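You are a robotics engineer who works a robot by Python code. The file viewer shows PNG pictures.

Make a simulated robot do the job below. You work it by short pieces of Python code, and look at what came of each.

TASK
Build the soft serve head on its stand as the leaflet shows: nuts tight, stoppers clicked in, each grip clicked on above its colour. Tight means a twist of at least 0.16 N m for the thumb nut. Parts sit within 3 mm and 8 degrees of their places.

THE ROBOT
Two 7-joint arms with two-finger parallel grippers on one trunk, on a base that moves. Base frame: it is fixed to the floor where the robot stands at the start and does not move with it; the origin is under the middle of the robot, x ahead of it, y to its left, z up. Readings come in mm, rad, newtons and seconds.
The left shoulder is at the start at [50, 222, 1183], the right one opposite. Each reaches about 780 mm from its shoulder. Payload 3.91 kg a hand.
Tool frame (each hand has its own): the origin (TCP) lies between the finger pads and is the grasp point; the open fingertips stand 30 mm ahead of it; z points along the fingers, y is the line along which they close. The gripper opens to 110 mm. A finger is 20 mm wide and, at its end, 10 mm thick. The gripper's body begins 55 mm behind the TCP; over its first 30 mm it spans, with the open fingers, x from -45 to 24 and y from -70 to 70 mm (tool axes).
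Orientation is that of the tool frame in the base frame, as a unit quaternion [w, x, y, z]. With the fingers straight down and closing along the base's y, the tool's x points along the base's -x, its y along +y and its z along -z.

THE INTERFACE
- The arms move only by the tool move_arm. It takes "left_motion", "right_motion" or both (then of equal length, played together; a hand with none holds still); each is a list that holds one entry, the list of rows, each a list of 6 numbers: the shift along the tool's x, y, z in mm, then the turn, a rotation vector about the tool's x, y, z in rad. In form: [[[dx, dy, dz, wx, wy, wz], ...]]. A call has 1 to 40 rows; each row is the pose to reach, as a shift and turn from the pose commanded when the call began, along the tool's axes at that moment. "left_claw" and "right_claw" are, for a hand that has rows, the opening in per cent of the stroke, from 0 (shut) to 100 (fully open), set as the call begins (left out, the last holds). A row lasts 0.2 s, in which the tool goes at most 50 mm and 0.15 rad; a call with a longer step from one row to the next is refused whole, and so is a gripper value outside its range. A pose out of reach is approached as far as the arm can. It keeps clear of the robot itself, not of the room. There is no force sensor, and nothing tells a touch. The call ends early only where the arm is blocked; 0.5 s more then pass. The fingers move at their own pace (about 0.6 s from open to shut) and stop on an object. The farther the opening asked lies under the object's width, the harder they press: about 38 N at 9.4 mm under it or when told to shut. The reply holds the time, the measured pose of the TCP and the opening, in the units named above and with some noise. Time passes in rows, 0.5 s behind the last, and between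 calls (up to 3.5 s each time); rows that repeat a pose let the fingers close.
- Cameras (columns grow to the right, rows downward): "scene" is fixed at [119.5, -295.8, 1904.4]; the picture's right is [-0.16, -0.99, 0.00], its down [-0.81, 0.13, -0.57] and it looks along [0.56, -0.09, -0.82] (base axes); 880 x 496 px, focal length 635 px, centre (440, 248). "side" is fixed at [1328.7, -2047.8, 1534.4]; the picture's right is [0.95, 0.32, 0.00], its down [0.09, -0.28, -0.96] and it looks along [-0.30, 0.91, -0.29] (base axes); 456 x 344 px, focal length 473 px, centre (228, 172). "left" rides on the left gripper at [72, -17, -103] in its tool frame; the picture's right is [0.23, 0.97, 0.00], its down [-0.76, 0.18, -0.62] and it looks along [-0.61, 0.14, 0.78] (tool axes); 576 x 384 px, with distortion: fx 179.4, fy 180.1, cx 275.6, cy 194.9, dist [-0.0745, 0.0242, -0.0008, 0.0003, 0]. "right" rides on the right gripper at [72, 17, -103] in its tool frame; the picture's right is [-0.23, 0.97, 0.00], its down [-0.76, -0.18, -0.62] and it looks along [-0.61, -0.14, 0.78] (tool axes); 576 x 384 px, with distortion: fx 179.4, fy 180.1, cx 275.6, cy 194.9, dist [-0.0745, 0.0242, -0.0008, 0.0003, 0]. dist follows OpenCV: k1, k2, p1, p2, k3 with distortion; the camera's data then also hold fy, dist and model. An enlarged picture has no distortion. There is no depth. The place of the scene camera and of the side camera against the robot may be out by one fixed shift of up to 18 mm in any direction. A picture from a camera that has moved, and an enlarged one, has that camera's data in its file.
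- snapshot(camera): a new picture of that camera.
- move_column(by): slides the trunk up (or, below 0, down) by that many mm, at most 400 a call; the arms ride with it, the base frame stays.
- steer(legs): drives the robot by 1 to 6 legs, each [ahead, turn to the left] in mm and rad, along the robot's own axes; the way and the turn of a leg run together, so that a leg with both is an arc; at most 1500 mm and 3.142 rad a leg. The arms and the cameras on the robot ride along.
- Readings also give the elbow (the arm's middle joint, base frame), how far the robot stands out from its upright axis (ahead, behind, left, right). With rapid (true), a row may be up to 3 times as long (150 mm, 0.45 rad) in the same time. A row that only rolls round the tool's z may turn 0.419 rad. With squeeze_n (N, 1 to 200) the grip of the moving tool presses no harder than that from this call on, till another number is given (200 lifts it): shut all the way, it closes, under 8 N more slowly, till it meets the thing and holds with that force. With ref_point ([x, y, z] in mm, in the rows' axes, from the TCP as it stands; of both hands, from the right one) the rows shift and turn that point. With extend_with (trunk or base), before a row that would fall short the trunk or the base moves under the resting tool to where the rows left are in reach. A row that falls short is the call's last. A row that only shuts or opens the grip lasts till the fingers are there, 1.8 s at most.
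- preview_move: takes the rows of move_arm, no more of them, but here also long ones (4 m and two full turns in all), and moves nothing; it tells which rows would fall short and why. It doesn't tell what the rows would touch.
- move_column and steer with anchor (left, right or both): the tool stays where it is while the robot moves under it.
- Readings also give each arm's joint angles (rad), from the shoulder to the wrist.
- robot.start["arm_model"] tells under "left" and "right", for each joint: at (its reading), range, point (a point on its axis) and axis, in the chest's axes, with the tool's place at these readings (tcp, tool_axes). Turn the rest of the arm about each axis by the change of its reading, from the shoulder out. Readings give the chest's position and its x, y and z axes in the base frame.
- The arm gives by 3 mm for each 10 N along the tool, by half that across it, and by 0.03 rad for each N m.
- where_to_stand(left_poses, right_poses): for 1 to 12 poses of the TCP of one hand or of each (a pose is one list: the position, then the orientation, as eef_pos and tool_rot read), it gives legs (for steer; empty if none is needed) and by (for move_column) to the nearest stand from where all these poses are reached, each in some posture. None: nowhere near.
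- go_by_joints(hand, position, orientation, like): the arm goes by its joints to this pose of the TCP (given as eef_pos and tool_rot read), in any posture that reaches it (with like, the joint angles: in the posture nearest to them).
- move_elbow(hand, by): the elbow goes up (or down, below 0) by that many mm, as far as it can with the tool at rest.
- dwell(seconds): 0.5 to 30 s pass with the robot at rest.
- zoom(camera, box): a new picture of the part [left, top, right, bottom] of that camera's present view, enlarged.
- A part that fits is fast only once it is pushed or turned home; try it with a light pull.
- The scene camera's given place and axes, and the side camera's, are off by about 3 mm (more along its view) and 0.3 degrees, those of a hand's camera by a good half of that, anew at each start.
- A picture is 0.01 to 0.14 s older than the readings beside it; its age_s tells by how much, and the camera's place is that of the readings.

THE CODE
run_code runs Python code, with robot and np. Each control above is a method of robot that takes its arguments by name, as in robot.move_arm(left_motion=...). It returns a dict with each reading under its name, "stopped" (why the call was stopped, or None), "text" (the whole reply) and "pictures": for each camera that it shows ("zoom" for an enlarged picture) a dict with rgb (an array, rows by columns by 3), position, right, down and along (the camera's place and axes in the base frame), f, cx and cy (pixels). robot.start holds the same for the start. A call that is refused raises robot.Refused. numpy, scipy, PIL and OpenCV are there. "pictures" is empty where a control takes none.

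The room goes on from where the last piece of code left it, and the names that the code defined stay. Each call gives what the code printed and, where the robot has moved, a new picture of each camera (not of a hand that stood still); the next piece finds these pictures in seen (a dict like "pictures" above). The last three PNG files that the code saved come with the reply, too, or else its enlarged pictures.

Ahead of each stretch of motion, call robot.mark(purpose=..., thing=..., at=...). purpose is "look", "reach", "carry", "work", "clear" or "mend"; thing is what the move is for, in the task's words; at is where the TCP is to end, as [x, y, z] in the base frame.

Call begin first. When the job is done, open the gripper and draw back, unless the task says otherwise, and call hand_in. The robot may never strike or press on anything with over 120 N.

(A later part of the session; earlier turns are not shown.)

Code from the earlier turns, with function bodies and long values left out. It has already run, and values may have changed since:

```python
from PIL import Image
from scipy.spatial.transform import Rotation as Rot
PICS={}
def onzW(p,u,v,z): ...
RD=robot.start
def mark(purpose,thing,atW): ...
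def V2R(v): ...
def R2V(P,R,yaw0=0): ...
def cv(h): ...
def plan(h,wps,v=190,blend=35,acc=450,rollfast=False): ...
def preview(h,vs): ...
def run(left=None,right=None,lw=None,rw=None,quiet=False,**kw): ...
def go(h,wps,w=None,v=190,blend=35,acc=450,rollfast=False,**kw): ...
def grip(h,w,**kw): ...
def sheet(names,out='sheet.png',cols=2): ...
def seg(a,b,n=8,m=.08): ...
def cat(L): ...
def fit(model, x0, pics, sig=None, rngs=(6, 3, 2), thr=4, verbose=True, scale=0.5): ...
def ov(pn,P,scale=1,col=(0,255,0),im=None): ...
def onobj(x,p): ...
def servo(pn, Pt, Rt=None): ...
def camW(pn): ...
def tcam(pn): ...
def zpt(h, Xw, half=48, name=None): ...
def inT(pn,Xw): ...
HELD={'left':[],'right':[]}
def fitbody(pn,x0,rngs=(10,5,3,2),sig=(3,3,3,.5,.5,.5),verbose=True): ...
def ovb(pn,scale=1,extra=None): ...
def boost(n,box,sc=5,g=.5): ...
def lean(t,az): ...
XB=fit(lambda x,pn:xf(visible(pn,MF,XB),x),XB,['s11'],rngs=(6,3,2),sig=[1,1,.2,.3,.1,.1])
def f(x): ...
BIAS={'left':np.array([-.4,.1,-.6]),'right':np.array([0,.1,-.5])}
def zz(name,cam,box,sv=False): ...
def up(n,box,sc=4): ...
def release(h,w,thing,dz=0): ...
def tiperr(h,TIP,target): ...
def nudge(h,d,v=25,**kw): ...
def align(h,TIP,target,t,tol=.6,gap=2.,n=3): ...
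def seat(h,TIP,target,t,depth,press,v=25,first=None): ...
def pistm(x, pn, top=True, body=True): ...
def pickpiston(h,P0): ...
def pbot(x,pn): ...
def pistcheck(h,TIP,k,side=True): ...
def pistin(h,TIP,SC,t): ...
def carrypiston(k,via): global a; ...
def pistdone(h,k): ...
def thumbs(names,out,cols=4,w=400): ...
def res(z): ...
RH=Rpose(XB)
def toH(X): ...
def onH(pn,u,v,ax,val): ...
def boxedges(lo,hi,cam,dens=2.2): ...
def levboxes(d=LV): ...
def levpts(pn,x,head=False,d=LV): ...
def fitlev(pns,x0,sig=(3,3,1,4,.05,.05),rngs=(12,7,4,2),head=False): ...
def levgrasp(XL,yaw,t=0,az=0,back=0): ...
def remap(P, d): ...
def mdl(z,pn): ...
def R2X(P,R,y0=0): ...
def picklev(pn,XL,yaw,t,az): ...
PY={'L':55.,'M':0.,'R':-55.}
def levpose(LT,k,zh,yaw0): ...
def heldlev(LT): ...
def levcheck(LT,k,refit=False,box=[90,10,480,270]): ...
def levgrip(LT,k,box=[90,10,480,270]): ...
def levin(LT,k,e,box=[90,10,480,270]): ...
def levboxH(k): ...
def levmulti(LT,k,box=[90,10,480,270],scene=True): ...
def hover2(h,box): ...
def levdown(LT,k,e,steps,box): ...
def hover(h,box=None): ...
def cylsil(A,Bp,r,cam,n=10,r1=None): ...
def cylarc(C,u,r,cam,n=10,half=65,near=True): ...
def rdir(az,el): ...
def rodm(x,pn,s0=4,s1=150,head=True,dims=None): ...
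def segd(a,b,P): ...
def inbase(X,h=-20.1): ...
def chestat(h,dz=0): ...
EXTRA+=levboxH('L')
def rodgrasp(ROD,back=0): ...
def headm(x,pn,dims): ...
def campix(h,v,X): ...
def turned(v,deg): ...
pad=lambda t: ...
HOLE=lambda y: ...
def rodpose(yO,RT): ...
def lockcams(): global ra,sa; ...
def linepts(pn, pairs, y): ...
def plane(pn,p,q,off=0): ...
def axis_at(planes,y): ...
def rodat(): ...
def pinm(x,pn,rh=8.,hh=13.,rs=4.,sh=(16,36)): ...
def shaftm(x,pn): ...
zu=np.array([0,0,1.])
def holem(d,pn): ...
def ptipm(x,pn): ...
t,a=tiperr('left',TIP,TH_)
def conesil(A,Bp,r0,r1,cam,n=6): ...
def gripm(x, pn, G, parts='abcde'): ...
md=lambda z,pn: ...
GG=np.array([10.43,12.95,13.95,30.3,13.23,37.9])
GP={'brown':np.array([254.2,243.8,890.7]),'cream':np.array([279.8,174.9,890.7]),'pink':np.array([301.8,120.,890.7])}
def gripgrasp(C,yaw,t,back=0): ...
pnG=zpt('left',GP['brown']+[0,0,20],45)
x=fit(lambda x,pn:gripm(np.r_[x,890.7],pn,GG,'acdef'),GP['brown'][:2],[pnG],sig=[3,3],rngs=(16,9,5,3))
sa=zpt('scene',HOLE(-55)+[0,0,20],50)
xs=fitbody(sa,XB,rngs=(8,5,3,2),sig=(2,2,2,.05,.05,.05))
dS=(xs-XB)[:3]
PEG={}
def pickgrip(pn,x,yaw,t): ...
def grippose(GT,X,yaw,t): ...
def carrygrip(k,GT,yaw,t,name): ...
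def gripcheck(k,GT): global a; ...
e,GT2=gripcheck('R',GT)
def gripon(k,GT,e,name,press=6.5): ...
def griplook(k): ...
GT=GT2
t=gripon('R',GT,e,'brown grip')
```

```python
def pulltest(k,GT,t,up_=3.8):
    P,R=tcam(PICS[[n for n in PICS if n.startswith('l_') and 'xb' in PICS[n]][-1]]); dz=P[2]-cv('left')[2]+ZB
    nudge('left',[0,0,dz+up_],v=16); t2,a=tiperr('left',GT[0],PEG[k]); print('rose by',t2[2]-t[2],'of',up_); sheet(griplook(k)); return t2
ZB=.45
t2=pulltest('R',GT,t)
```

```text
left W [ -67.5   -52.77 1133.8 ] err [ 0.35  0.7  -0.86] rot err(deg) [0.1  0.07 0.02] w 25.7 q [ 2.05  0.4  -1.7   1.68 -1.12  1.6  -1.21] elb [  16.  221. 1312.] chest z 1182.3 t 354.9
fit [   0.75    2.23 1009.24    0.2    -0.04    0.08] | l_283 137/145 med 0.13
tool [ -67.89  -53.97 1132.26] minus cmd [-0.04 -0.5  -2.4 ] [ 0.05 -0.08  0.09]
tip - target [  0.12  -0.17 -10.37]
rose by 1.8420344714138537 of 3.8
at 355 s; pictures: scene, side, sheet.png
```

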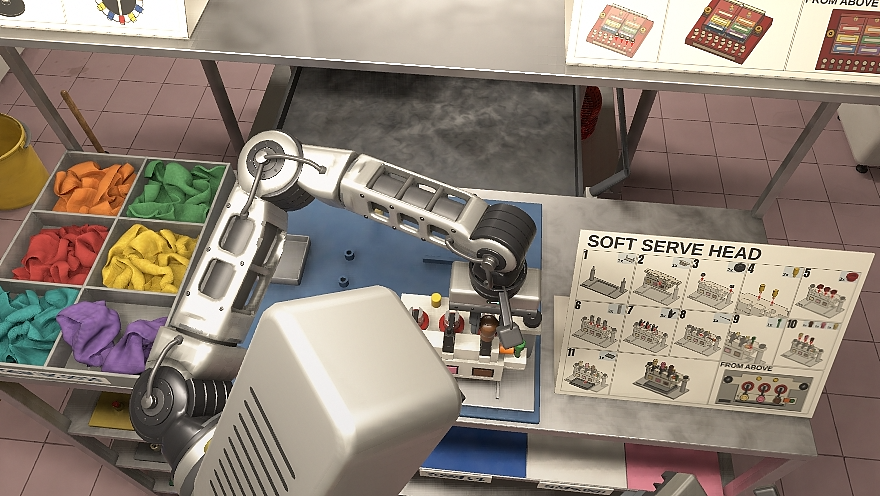

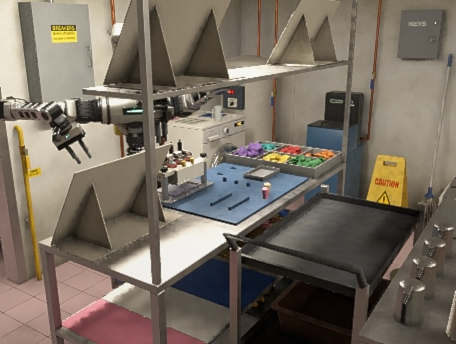

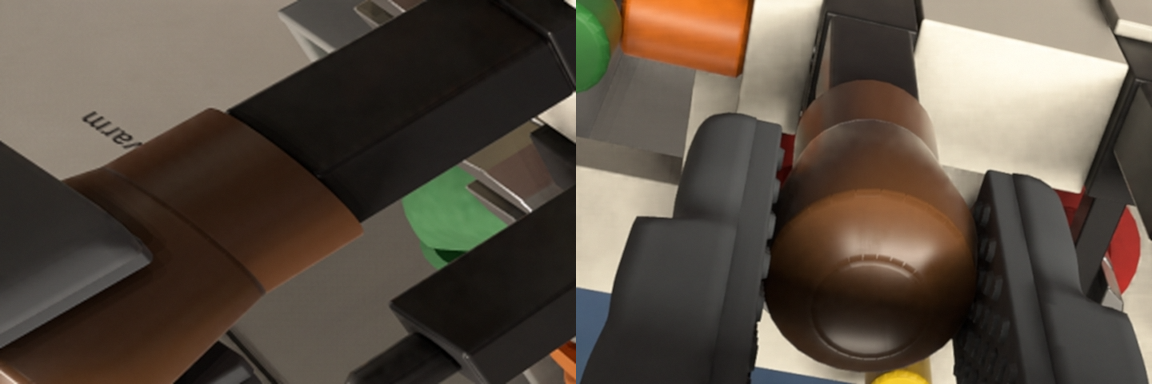

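```python
def letgo(k,name,up_=3.8):
    nudge('left',[0,0,-up_],v=25,quiet=True); release('left',39,name); HELD['left']=[]; EXTRA.append(([-82,PY[k]-14,71],[-54,PY[k]+14,114]))
def fetch(name,yaw,t):
    vg=gripgrasp(GP[name],yaw,t); vh=gripgrasp(GP[name],yaw,t,28); vh[:3]-=BIAS['left']; c=cv('left'); m=(c+vh)/2
    tr=plan('left',[c+[0,0,36,0,0,0],np.r_[c[0]+60,c[1]+25,1163,c[3:]],np.r_[105,m[1],1092,m[3:]],np.r_[vh[0]-18,vh[1]-4,1022,vh[3:]],vh],blend=[10,30,50,30,0],v=[110,200,240,240,130])
    preview('left',tr+[vg]); mark('reach',name+' grip',vg[:3]); run(left=tr)
    pn=zpt('left',GP[name]+[0,0,20],45); x=fit(lambda x,pn:gripm(np.r_[x,890.7],pn,GG,'acdef'),GP[name][:2],[pn],sig=[3,3],rngs=(16,9,5,3))
    sa=zpt('scene',HOLE(-40)+[0,0,45],55); r_=zpt('right',HOLE(-30)+[0,0,50],50)
    sheet([ov(pn,gripm(np.r_[x,890.7],pn,GG,'acdef')[0]),r_,sa]); return pn,x,sa
letgo('R','brown grip'); pnG,x,sa=fetch('pink',-15,9)
```

```text
preview left every row is in reach
left W [293.54 123.35 967.  ] err [-1.56  0.94 -0.92] rot err(deg) [-0.33  0.09  0.04] w 38.7 q [ 1.63  0.82 -1.82  0.98 -1.5   1.29 -2.57] elb [  53.  327. 1191.] chest z 1182.7 t 360.3
fit [301.53 119.29] | l_286 49/62 med 0.27
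at 360 s; pictures: scene, left, side, sheet.png
```

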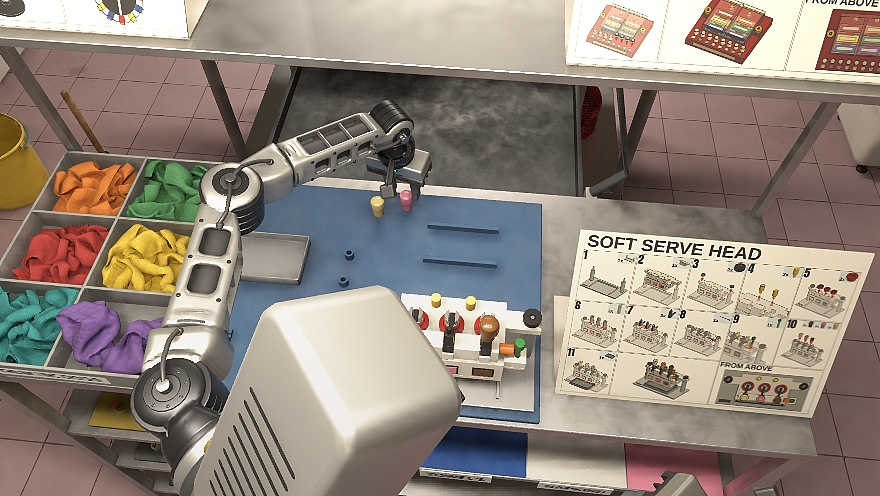

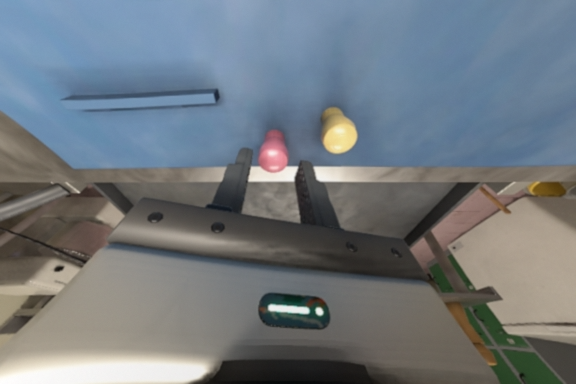

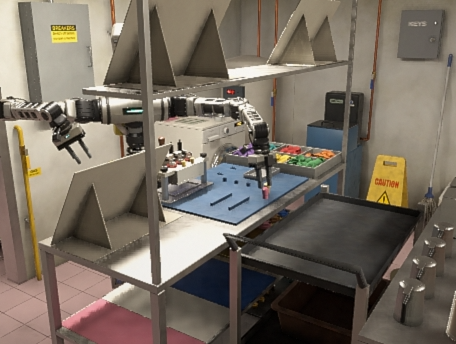

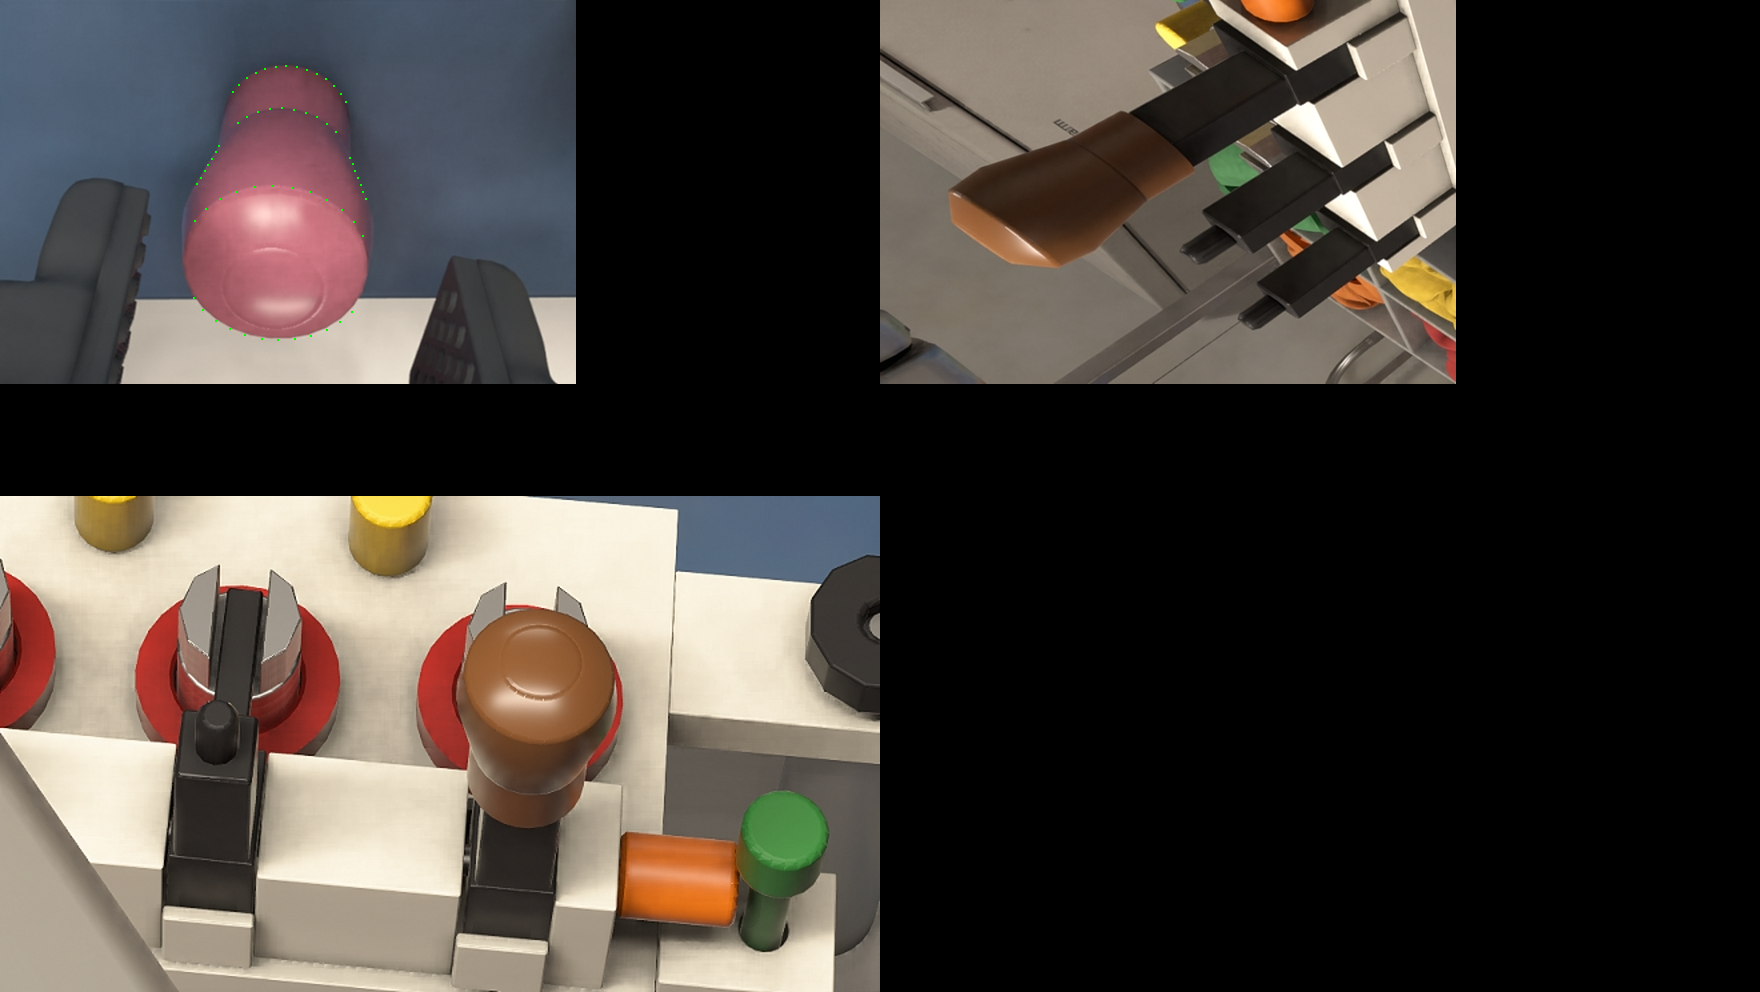

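```python
xs=fitbody(sa,XB,rngs=(8,5,3,2),sig=(2,2,2,.05,.05,.05)); dS=(xs-XB)[:3]
PEG['M']=onzW(sa,216,220,XB[2]+83.2+dS[2])-dS; print(toH(PEG['M']))
GT=pickgrip(pnG,x,-15,9); Image.open('sheet.png').save('a.png')
assert abs(GT[0][1])<2 and 44<GT[0][2]<56 and 20<RD['left_width']<30
carrygrip('M',GT,0,9,'pink grip'); e,GT2=gripcheck('M',GT)
```

```text
fit [   1.46    1.75 1008.33    0.21   -0.05   -0.06] | s_287 107/226 med 0.21
[-68.21   0.13  83.32]
[  4.11  -2.75 -25.29   0.     0.     0.  ]
left W [299.77 119.72 942.8 ] err [0.56 0.07 0.17] rot err(deg) [-0.33  0.1   0.18] w 38.7 q [ 1.58  0.78 -1.81  0.92 -1.5   1.25 -2.59] elb [  55.  316. 1179.] chest z 1182.7 t 361.4
left W [299.22 119.06 943.2 ] err [ 0.01 -0.6   0.57] rot err(deg) [-0.33 -0.01  0.18] w 25.8 q [ 1.58  0.79 -1.81  0.93 -1.5   1.25 -2.59] elb [  55.  316. 1179.] chest z 1182.7 t 361.9
fit [302.61 116.01  -0.08   0.18] | l_289 45/48 med 0.16
in tool (array([ 5.14,  0.2 , 52.53]), array([-0.16, -0.  , -0.99]))
preview left every row is in reach
left W [ -70.76    1.71 1147.6 ] err [-0.74 -0.46 -0.33] rot err(deg) [-0.12 -0.13  0.06] w 25.8 q [ 2.14  0.54 -1.67  1.95 -1.19  1.65 -1.09] elb [  17.  268. 1324.] chest z 1182.3 t 365.5
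fit [   1.28    1.87 1010.01    0.24    0.03    0.16] | l_290 134/140 med 0.13
tool [ -71.31    2.87 1147.1 ] minus cmd [-1.29  0.7  -0.83] [-0.21 -0.33  0.04]
tip - target [-0.59  1.02  1.99]
fit [ 6.3   7.66 -1.31] | r_292 31/45 med 0.41
fit [ -68.58    2.55 1095.52    0.22    0.36] | l_291 29/48 med 0.34; r_292 13/30 med 1.02
grip - peg [-1.33  0.86  3.08  0.22  0.36]
at 366 s; pictures: scene, left, side, a.png, sheet.png
```

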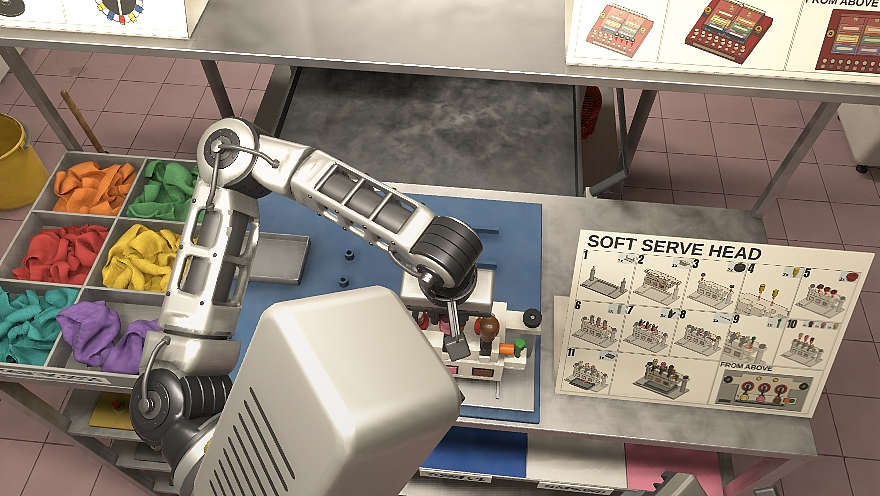

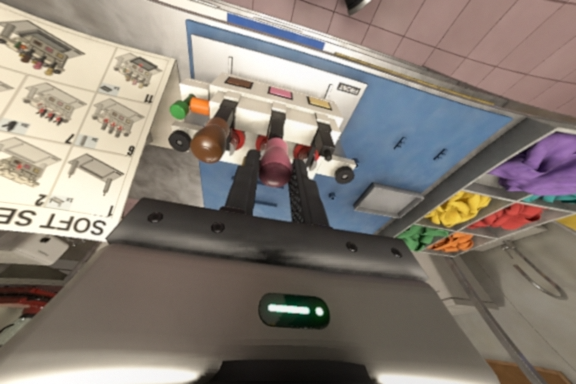

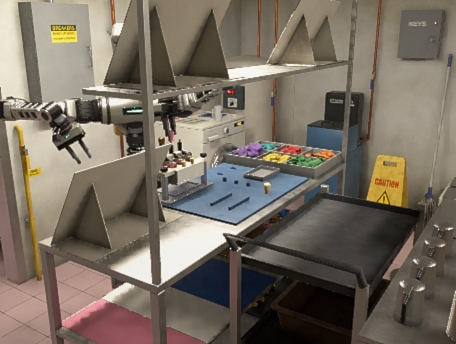

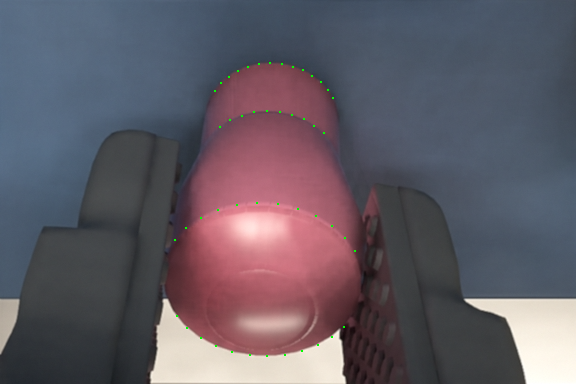

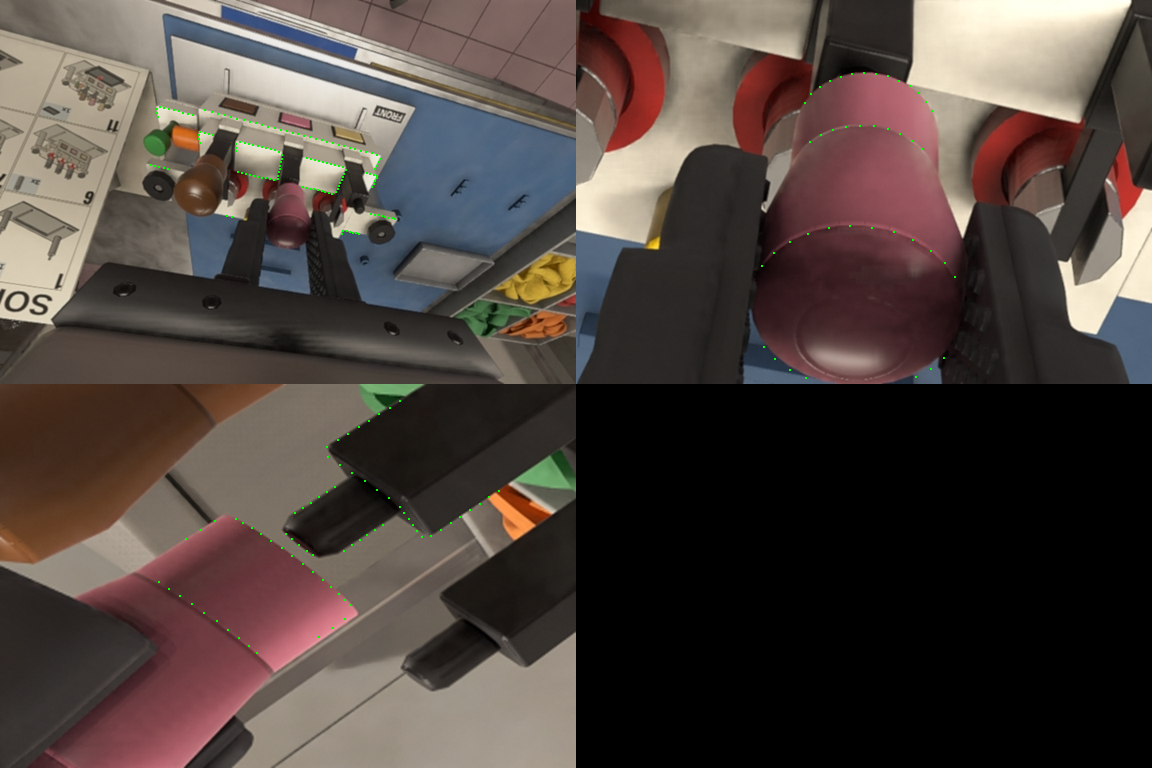

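```python
pl=zpt('left',onobj(XB,[-68,55,78]),22); Image.fromarray(boost(pl,[0,0,576,384],1,.6)).save('a.png')
GT=GT2; e[:2]=[-1.25,1.15]
t=gripon('M',GT,e,'pink grip'); im1=griplook('M')
if t[2]<-11.3:
    t2=pulltest('M',GT,t); sheet(im1+griplook('M'))
else: sheet(im1)
```

```text
fit [   1.78    1.79 1008.5     0.22    0.03    0.05] | l_294 130/135 med 0.12
tool [ -69.95    1.36 1139.18] minus cmd [-0.93  0.11 -0.17] [-0.23 -0.3   0.02]
tip - target [ 0.   -0.68 -4.84]
left W [ -69.21    1.7  1133.2 ] err [-0.19  0.25  7.21] rot err(deg) [-0.22 -0.27  0.04] w 25.8 q [ 2.11  0.54 -1.68  1.97 -1.23  1.62 -1.08] elb [  26.  264. 1317.] chest z 1182.2 t 367.5
fit [   1.85    2.41 1008.92    0.22   -0.03    0.02] | l_295 129/136 med 0.14
tool [ -69.99    1.58 1132.11] minus cmd [-0.97  0.13  6.12] [-0.31 -0.31  0.02]
tip - target [ -0.02  -0.53 -11.91]
left W [ -69.65    1.8  1135.5 ] err [-0.63  0.34 -0.86] rot err(deg) [ 0.   -0.13 -0.06] w 25.8 q [ 2.12  0.54 -1.7   1.97 -1.21  1.62 -1.08] elb [  21.  265. 1321.] chest z 1182.5 t 368.6
fit [   1.96    0.93 1008.72    0.2     0.05   -0.04] | l_298 126/132 med 0.10
tool [ -69.67    1.59 1134.03] minus cmd [-0.65  0.13 -2.33] [-0.09 -0.16  0.  ]
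tip - target [  0.15  -0.33 -10.  ]
rose by 1.9104292742438247 of 3.8
at 369 s; pictures: scene, left, side, a.png, sheet.png
```

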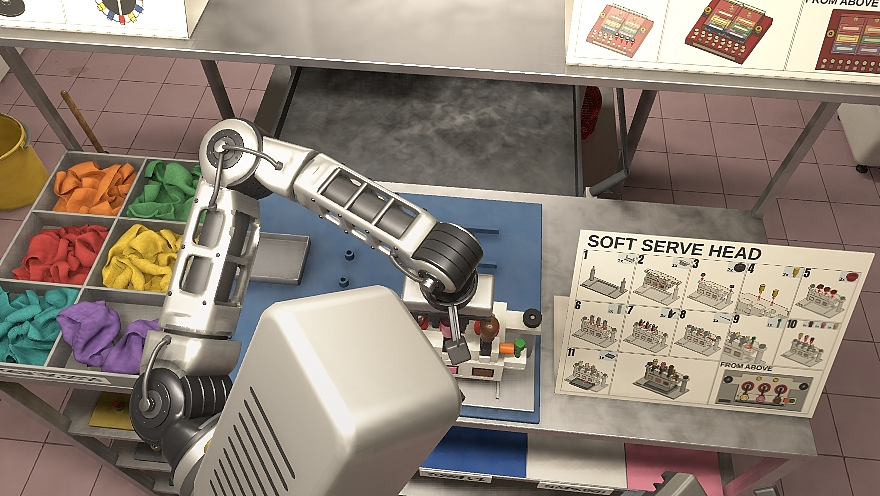

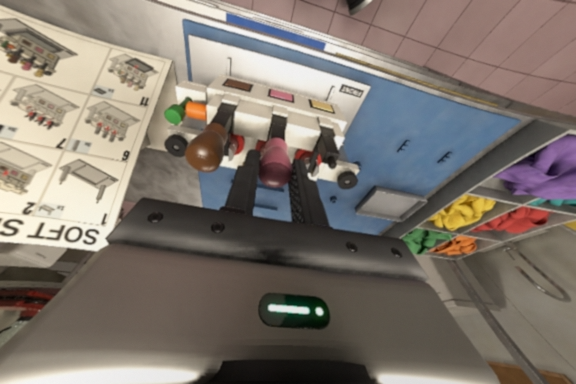

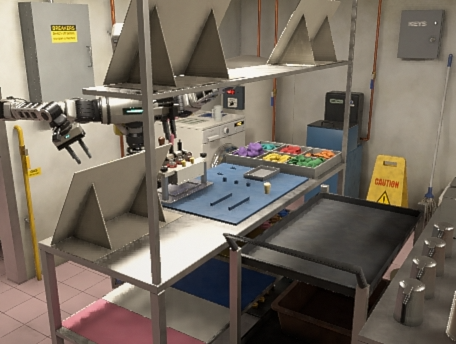

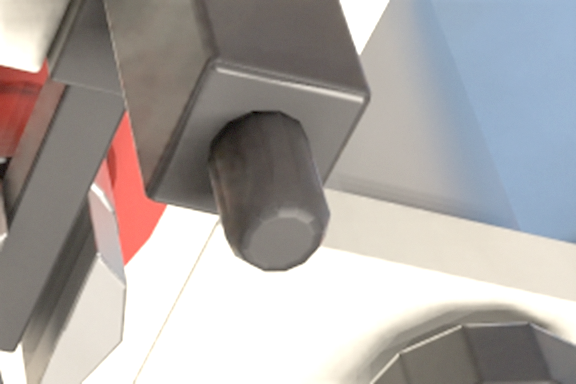

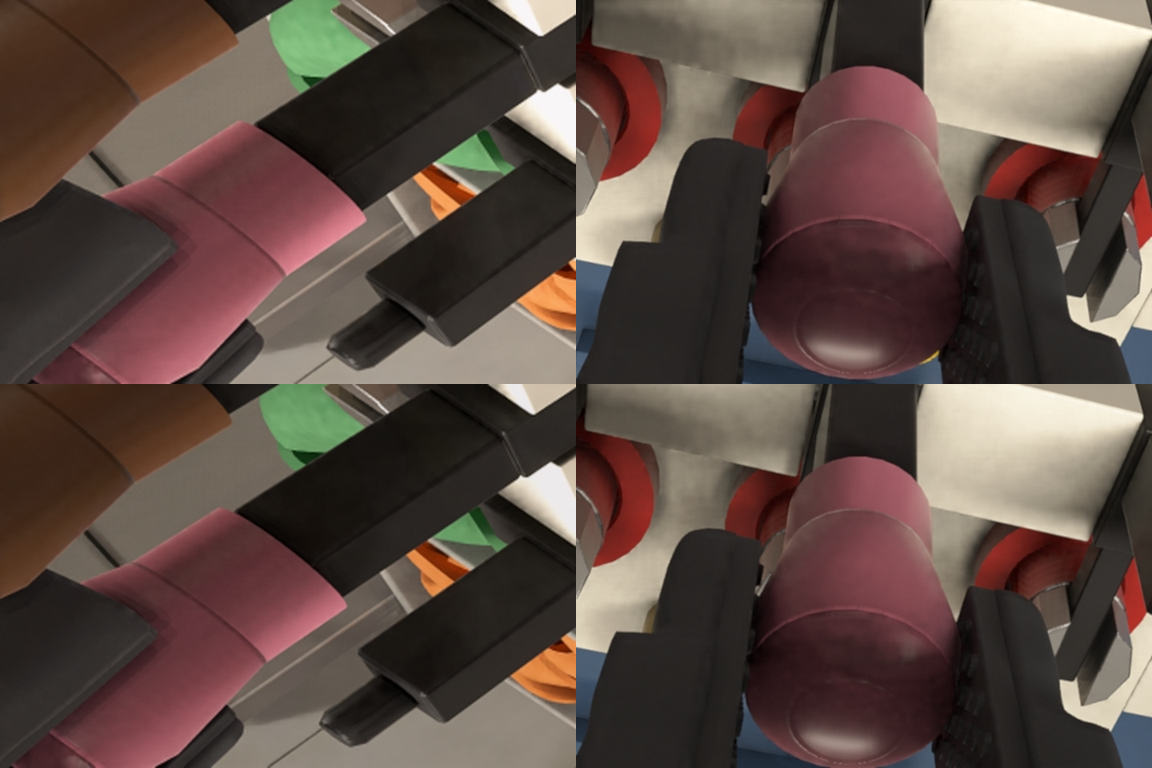

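```python
PEG['L']=onzW(pl,279,244,XB[2]+83.3); print(toH(PEG['L']))
letgo('M','pink grip'); pnG,x,sa=fetch('cream',-5,0)
assert np.linalg.norm(x-GP['cream'][:2])<4
GT=pickgrip(pnG,x,-5,0); Image.open('sheet.png').save('a.png')
zz('tray5','left',[330,0,576,164]); sheet([sa],'b.png',1)
```

```text
[-68.19  53.79  83.45]
preview left every row is in reach
left W [281.41 174.96 967.4 ] err [ 1.21 -0.44 -1.1 ] rot err(deg) [-0.11 -0.01 -0.31] w 38.9 q [ 1.65  0.89 -1.82  0.96 -1.42  1.44 -2.52] elb [  54.  348. 1194.] chest z 1182.5 t 373.8
fit [279.72 173.75] | l_303 38/62 med 0.43
[ -0.93  -1.46 -26.13   0.     0.     0.  ]
left W [278.45 175.21 942.3 ] err [-0.82  1.27 -0.07] rot err(deg) [-0.11 -0.01 -0.2 ] w 38.9 q [ 1.62  0.89 -1.89  0.96 -1.38  1.37 -2.52] elb [  53.  344. 1185.] chest z 1180.7 t 374.9
left W [278.52 175.34 942.2 ] err [-0.75  1.39 -0.17] rot err(deg) [-0.11 -0.01 -0.2 ] w 25.7 q [ 1.62  0.89 -1.89  0.96 -1.38  1.37 -2.52] elb [  53.  344. 1185.] chest z 1180.7 t 375.4
fit [280.   173.92  -0.08  -0.43] | l_306 31/48 med 0.29
in tool (array([-0.9 ,  0.08, 50.97]), array([ 0.  , -0.01, -1.  ]))
at 375 s; pictures: scene, left, side, sheet.png, a.png, b.png
```

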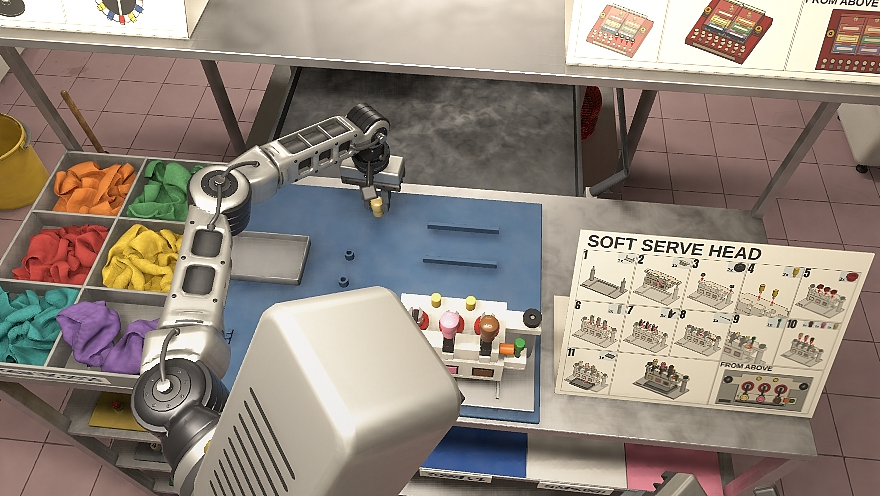

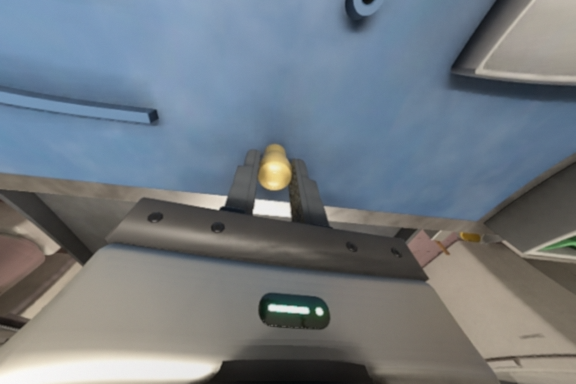

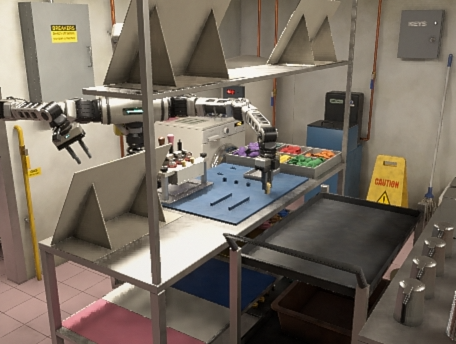

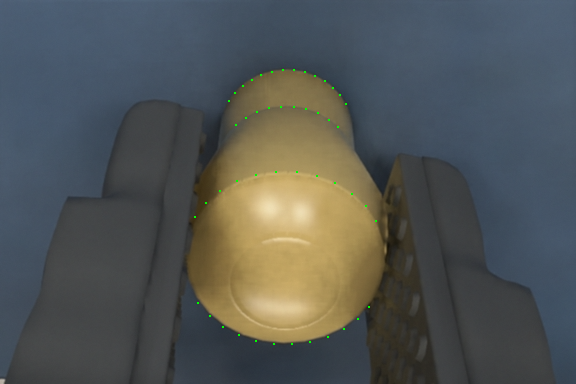

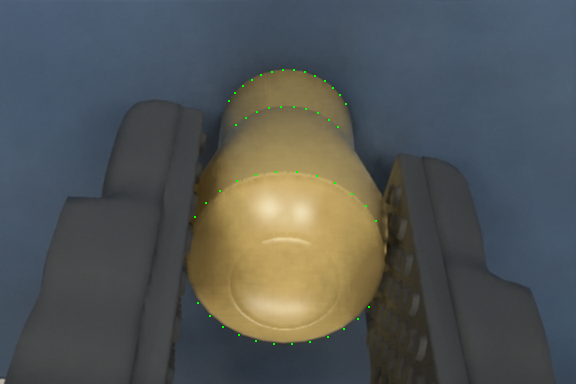

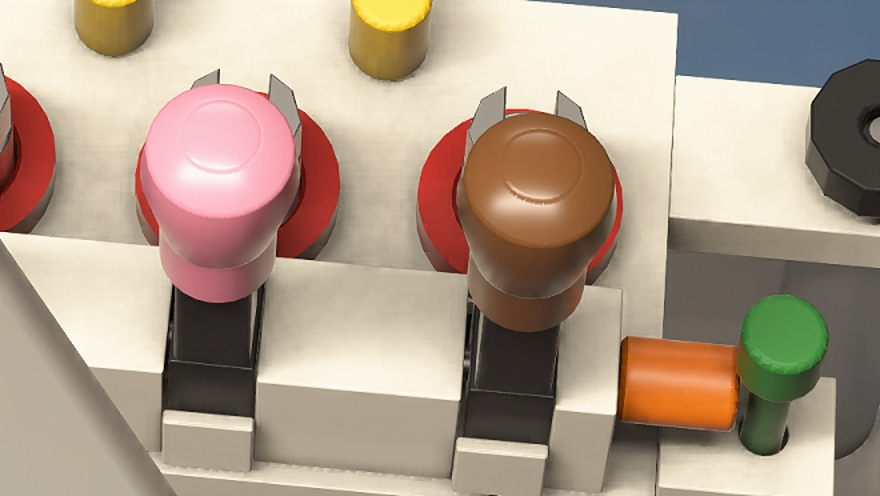

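```python
PEG['L']=onobj(XB,[-68.1,54.2,83.3])
carrygrip('L',GT,0,0,'cream grip'); e,GT2=gripcheck('L',GT)
XLL=np.r_[onobj(XB,[-63.1,54.3,14.5]),XB[3],0,0]; b=zpt('left',onobj(XB,[-72,55,60]),30)
def uprm(d,pn):
    T=PEG['L']+d-zu*11.7; V=[T+RH@np.array(p) for p in([-6.6,-6.8,0],[-6.6,6.8,0])]
    return cat([seg(V[0]-zu*2,V[0]-zu*30,10),seg(V[1]-zu*2,V[1]-zu*30,10),seg(V[0],V[1],6,.15)])
d=fit(uprm,np.zeros(3),[b],sig=[1,1,.1],rngs=(8,5,3)); Image.fromarray(ov(b,uprm(d,b)[0],im=boost(b,[0,0,576,384],1,.6))).save('a.png')
```

```text
preview left every row is in reach
left W [ -67.14   58.32 1147.  ] err [0.61 1.73 0.84] rot err(deg) [ 0.07  0.23 -0.11] w 25.5 q [ 2.13  0.76 -1.65  2.06 -1.07  1.64 -1.17] elb [  27.  328. 1303.] chest z 1182.5 t 379.1
fit [   1.66    1.03 1010.11    0.25    0.04   -0.06] | l_307 123/127 med 0.15
tool [ -67.84   57.1  1145.91] minus cmd [-0.09  0.51 -0.25] [-0.05  0.2  -0.17]
tip - target [0.13 0.96 2.55]
fit [ 4.15  5.28 -0.56] | r_309 35/45 med 0.56
fit [ -67.08   56.66 1094.64    0.33    0.33] | l_308 32/48 med 0.32; r_309 17/30 med 0.82
grip - peg [0.22 0.9  2.26 0.33 0.33]
fit [-0.05  0.07  0.05] | l_310 17/26 med 0.50
at 379 s; pictures: scene, left, side, sheet.png, a.png
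```

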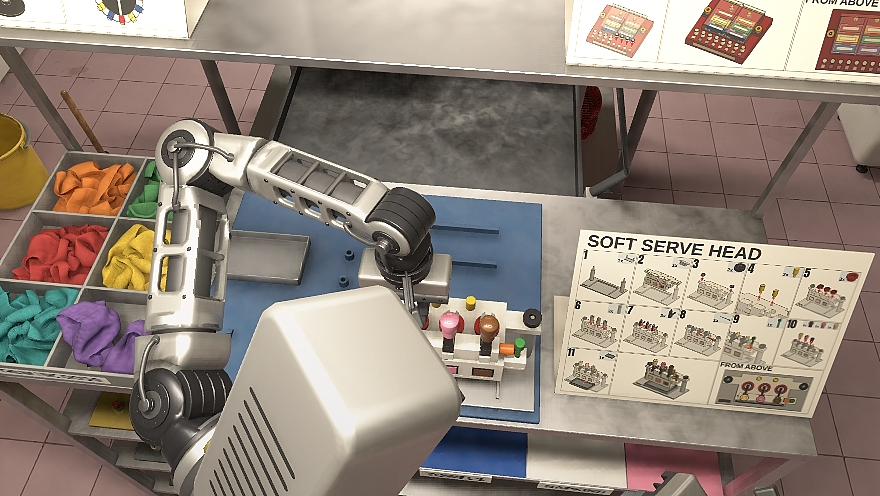

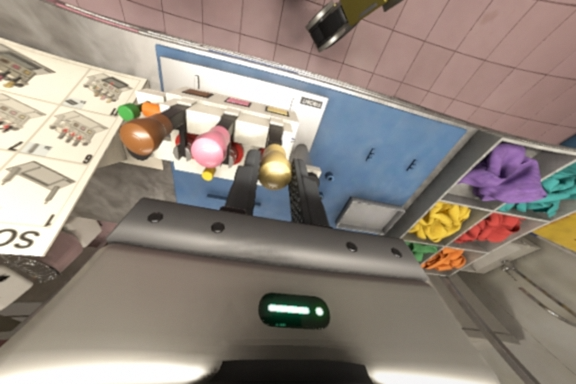

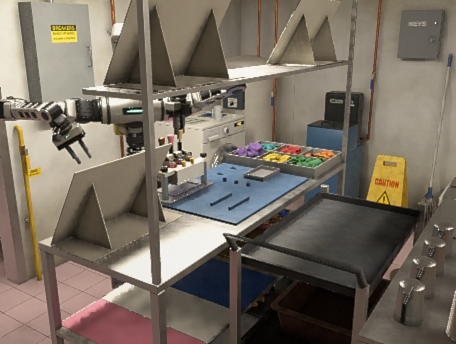

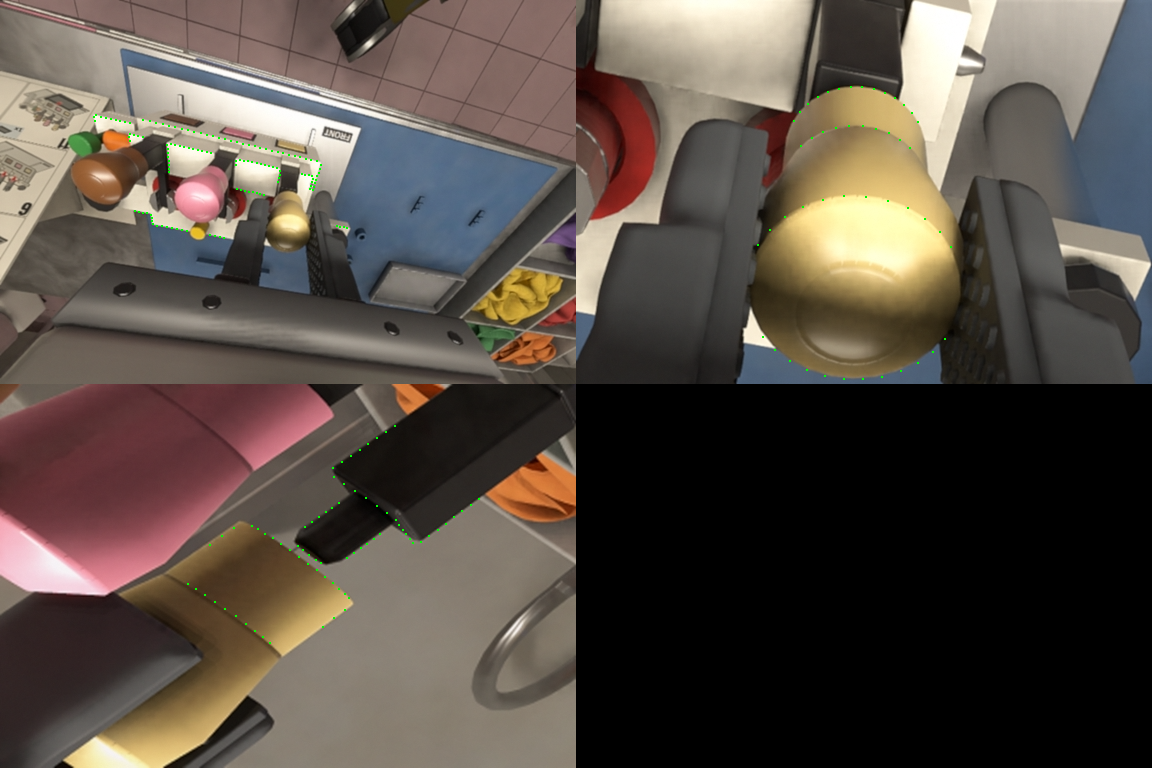

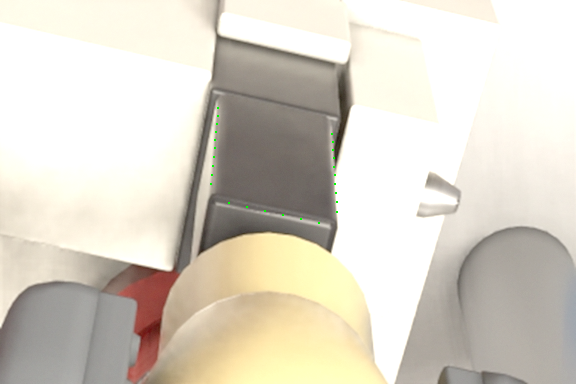

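```python
GT=GT2; e[:2]=[.2,1.1]
t=gripon('L',GT,e,'cream grip'); im1=griplook('L')
if t[2]<-11.3:
    t2=pulltest('L',GT,t); sheet(im1+griplook('L'))
else: sheet(im1)
```

```text
fit [   0.33    1.71 1009.53    0.2    -0.     -0.03] | l_311 108/113 med 0.10
tool [ -69.     56.59 1138.06] minus cmd [-1.09  0.88 -0.34] [-0.03  0.11 -0.14]
tip - target [-0.86  0.41 -5.59]
left W [ -68.26   56.68 1131.5 ] err [-0.6   1.1   5.71] rot err(deg) [ 0.   -0.12 -0.09] w 25.5 q [ 2.12  0.76 -1.69  2.09 -1.1   1.6  -1.16] elb [  31.  327. 1302.] chest z 1182.9 t 381.3
fit [   2.54    1.74 1009.48    0.21    0.03   -0.05] | l_312 109/114 med 0.12
tool [ -68.85   56.2  1131.5 ] minus cmd [-1.2   0.61  5.71] [ 0.04 -0.24 -0.09]
tip - target [ -0.39   0.08 -12.15]
left W [ -67.97   56.76 1135.4 ] err [-0.31  1.17 -0.35] rot err(deg) [ 0.1   0.01 -0.22] w 25.5 q [ 2.13  0.76 -1.68  2.08 -1.09  1.61 -1.17] elb [  31.  327. 1302.] chest z 1182.6 t 382.4
fit [   1.5     2.06 1010.27    0.21    0.03   -0.04] | l_315 110/115 med 0.12
tool [ -68.4    56.06 1133.35] minus cmd [-0.75  0.47 -2.39] [ 0.16 -0.11 -0.11]
tip - target [ -0.06   0.04 -10.3 ]
rose by 1.8520906331018523 of 3.8
at 382 s; pictures: scene, left, side, sheet.png
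```

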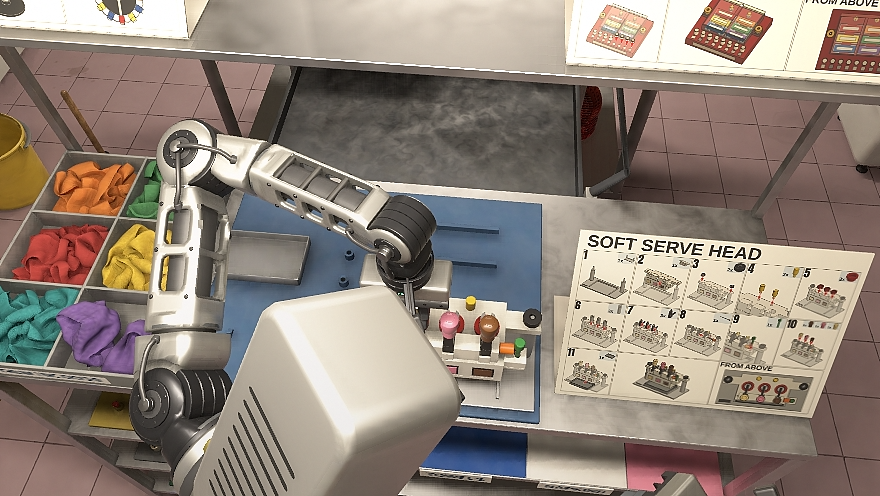

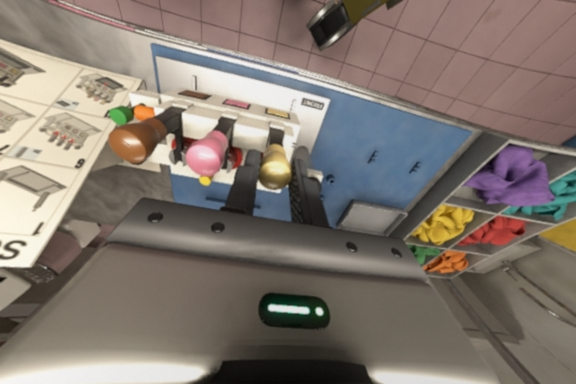

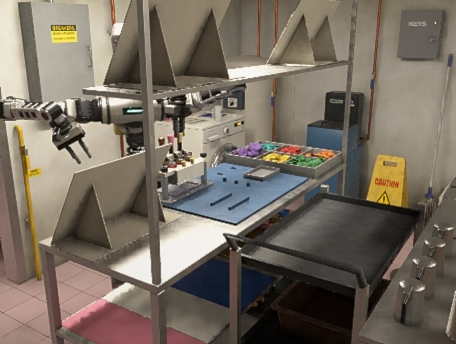

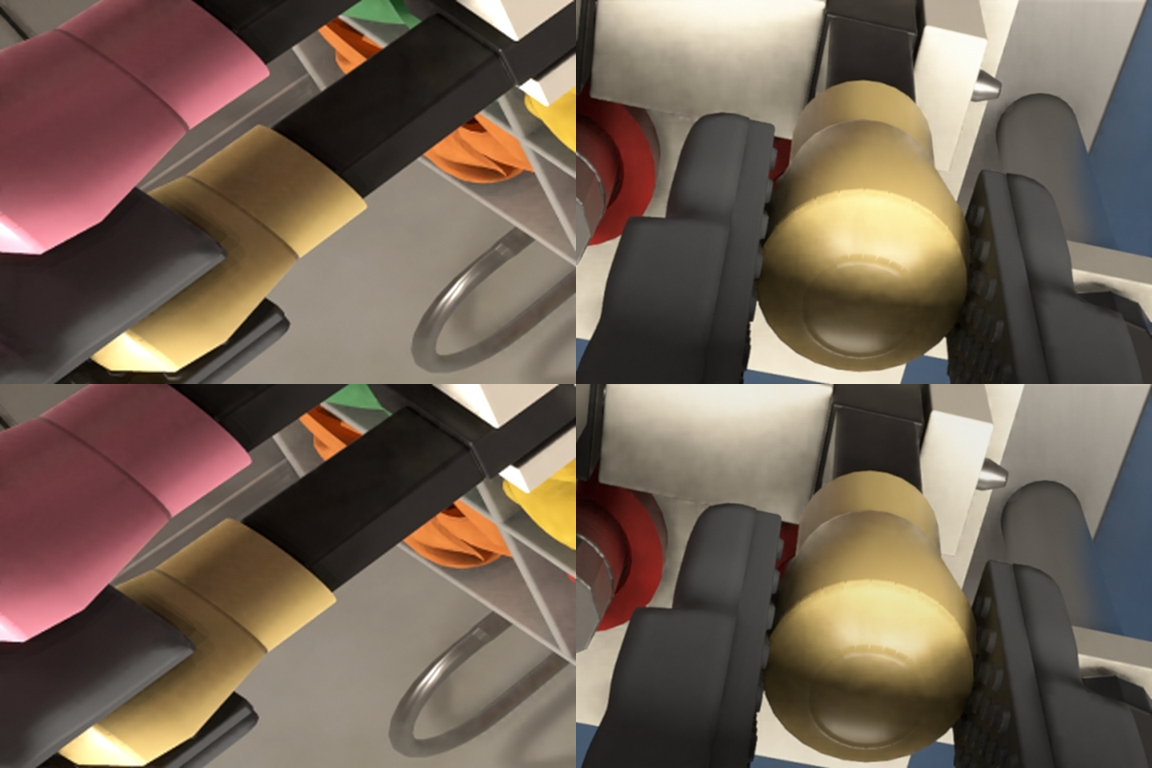

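```python
t1=zpt('side',[146,370,900],26); t2_=zpt('scene',[146,340,900],50); t3=zpt('right',[-40,0,905],60)
Image.fromarray(up('tray4',[0,0,576,384],2)).save('a.png'); sheet([t1,t2_,'tray3','tray2'],'b.png'); sheet([t3,'r5',PICS['s5']['rgb'],'l2'],'c.png')
```

```text
at 382 s; pictures: a.png, b.png, c.png
```

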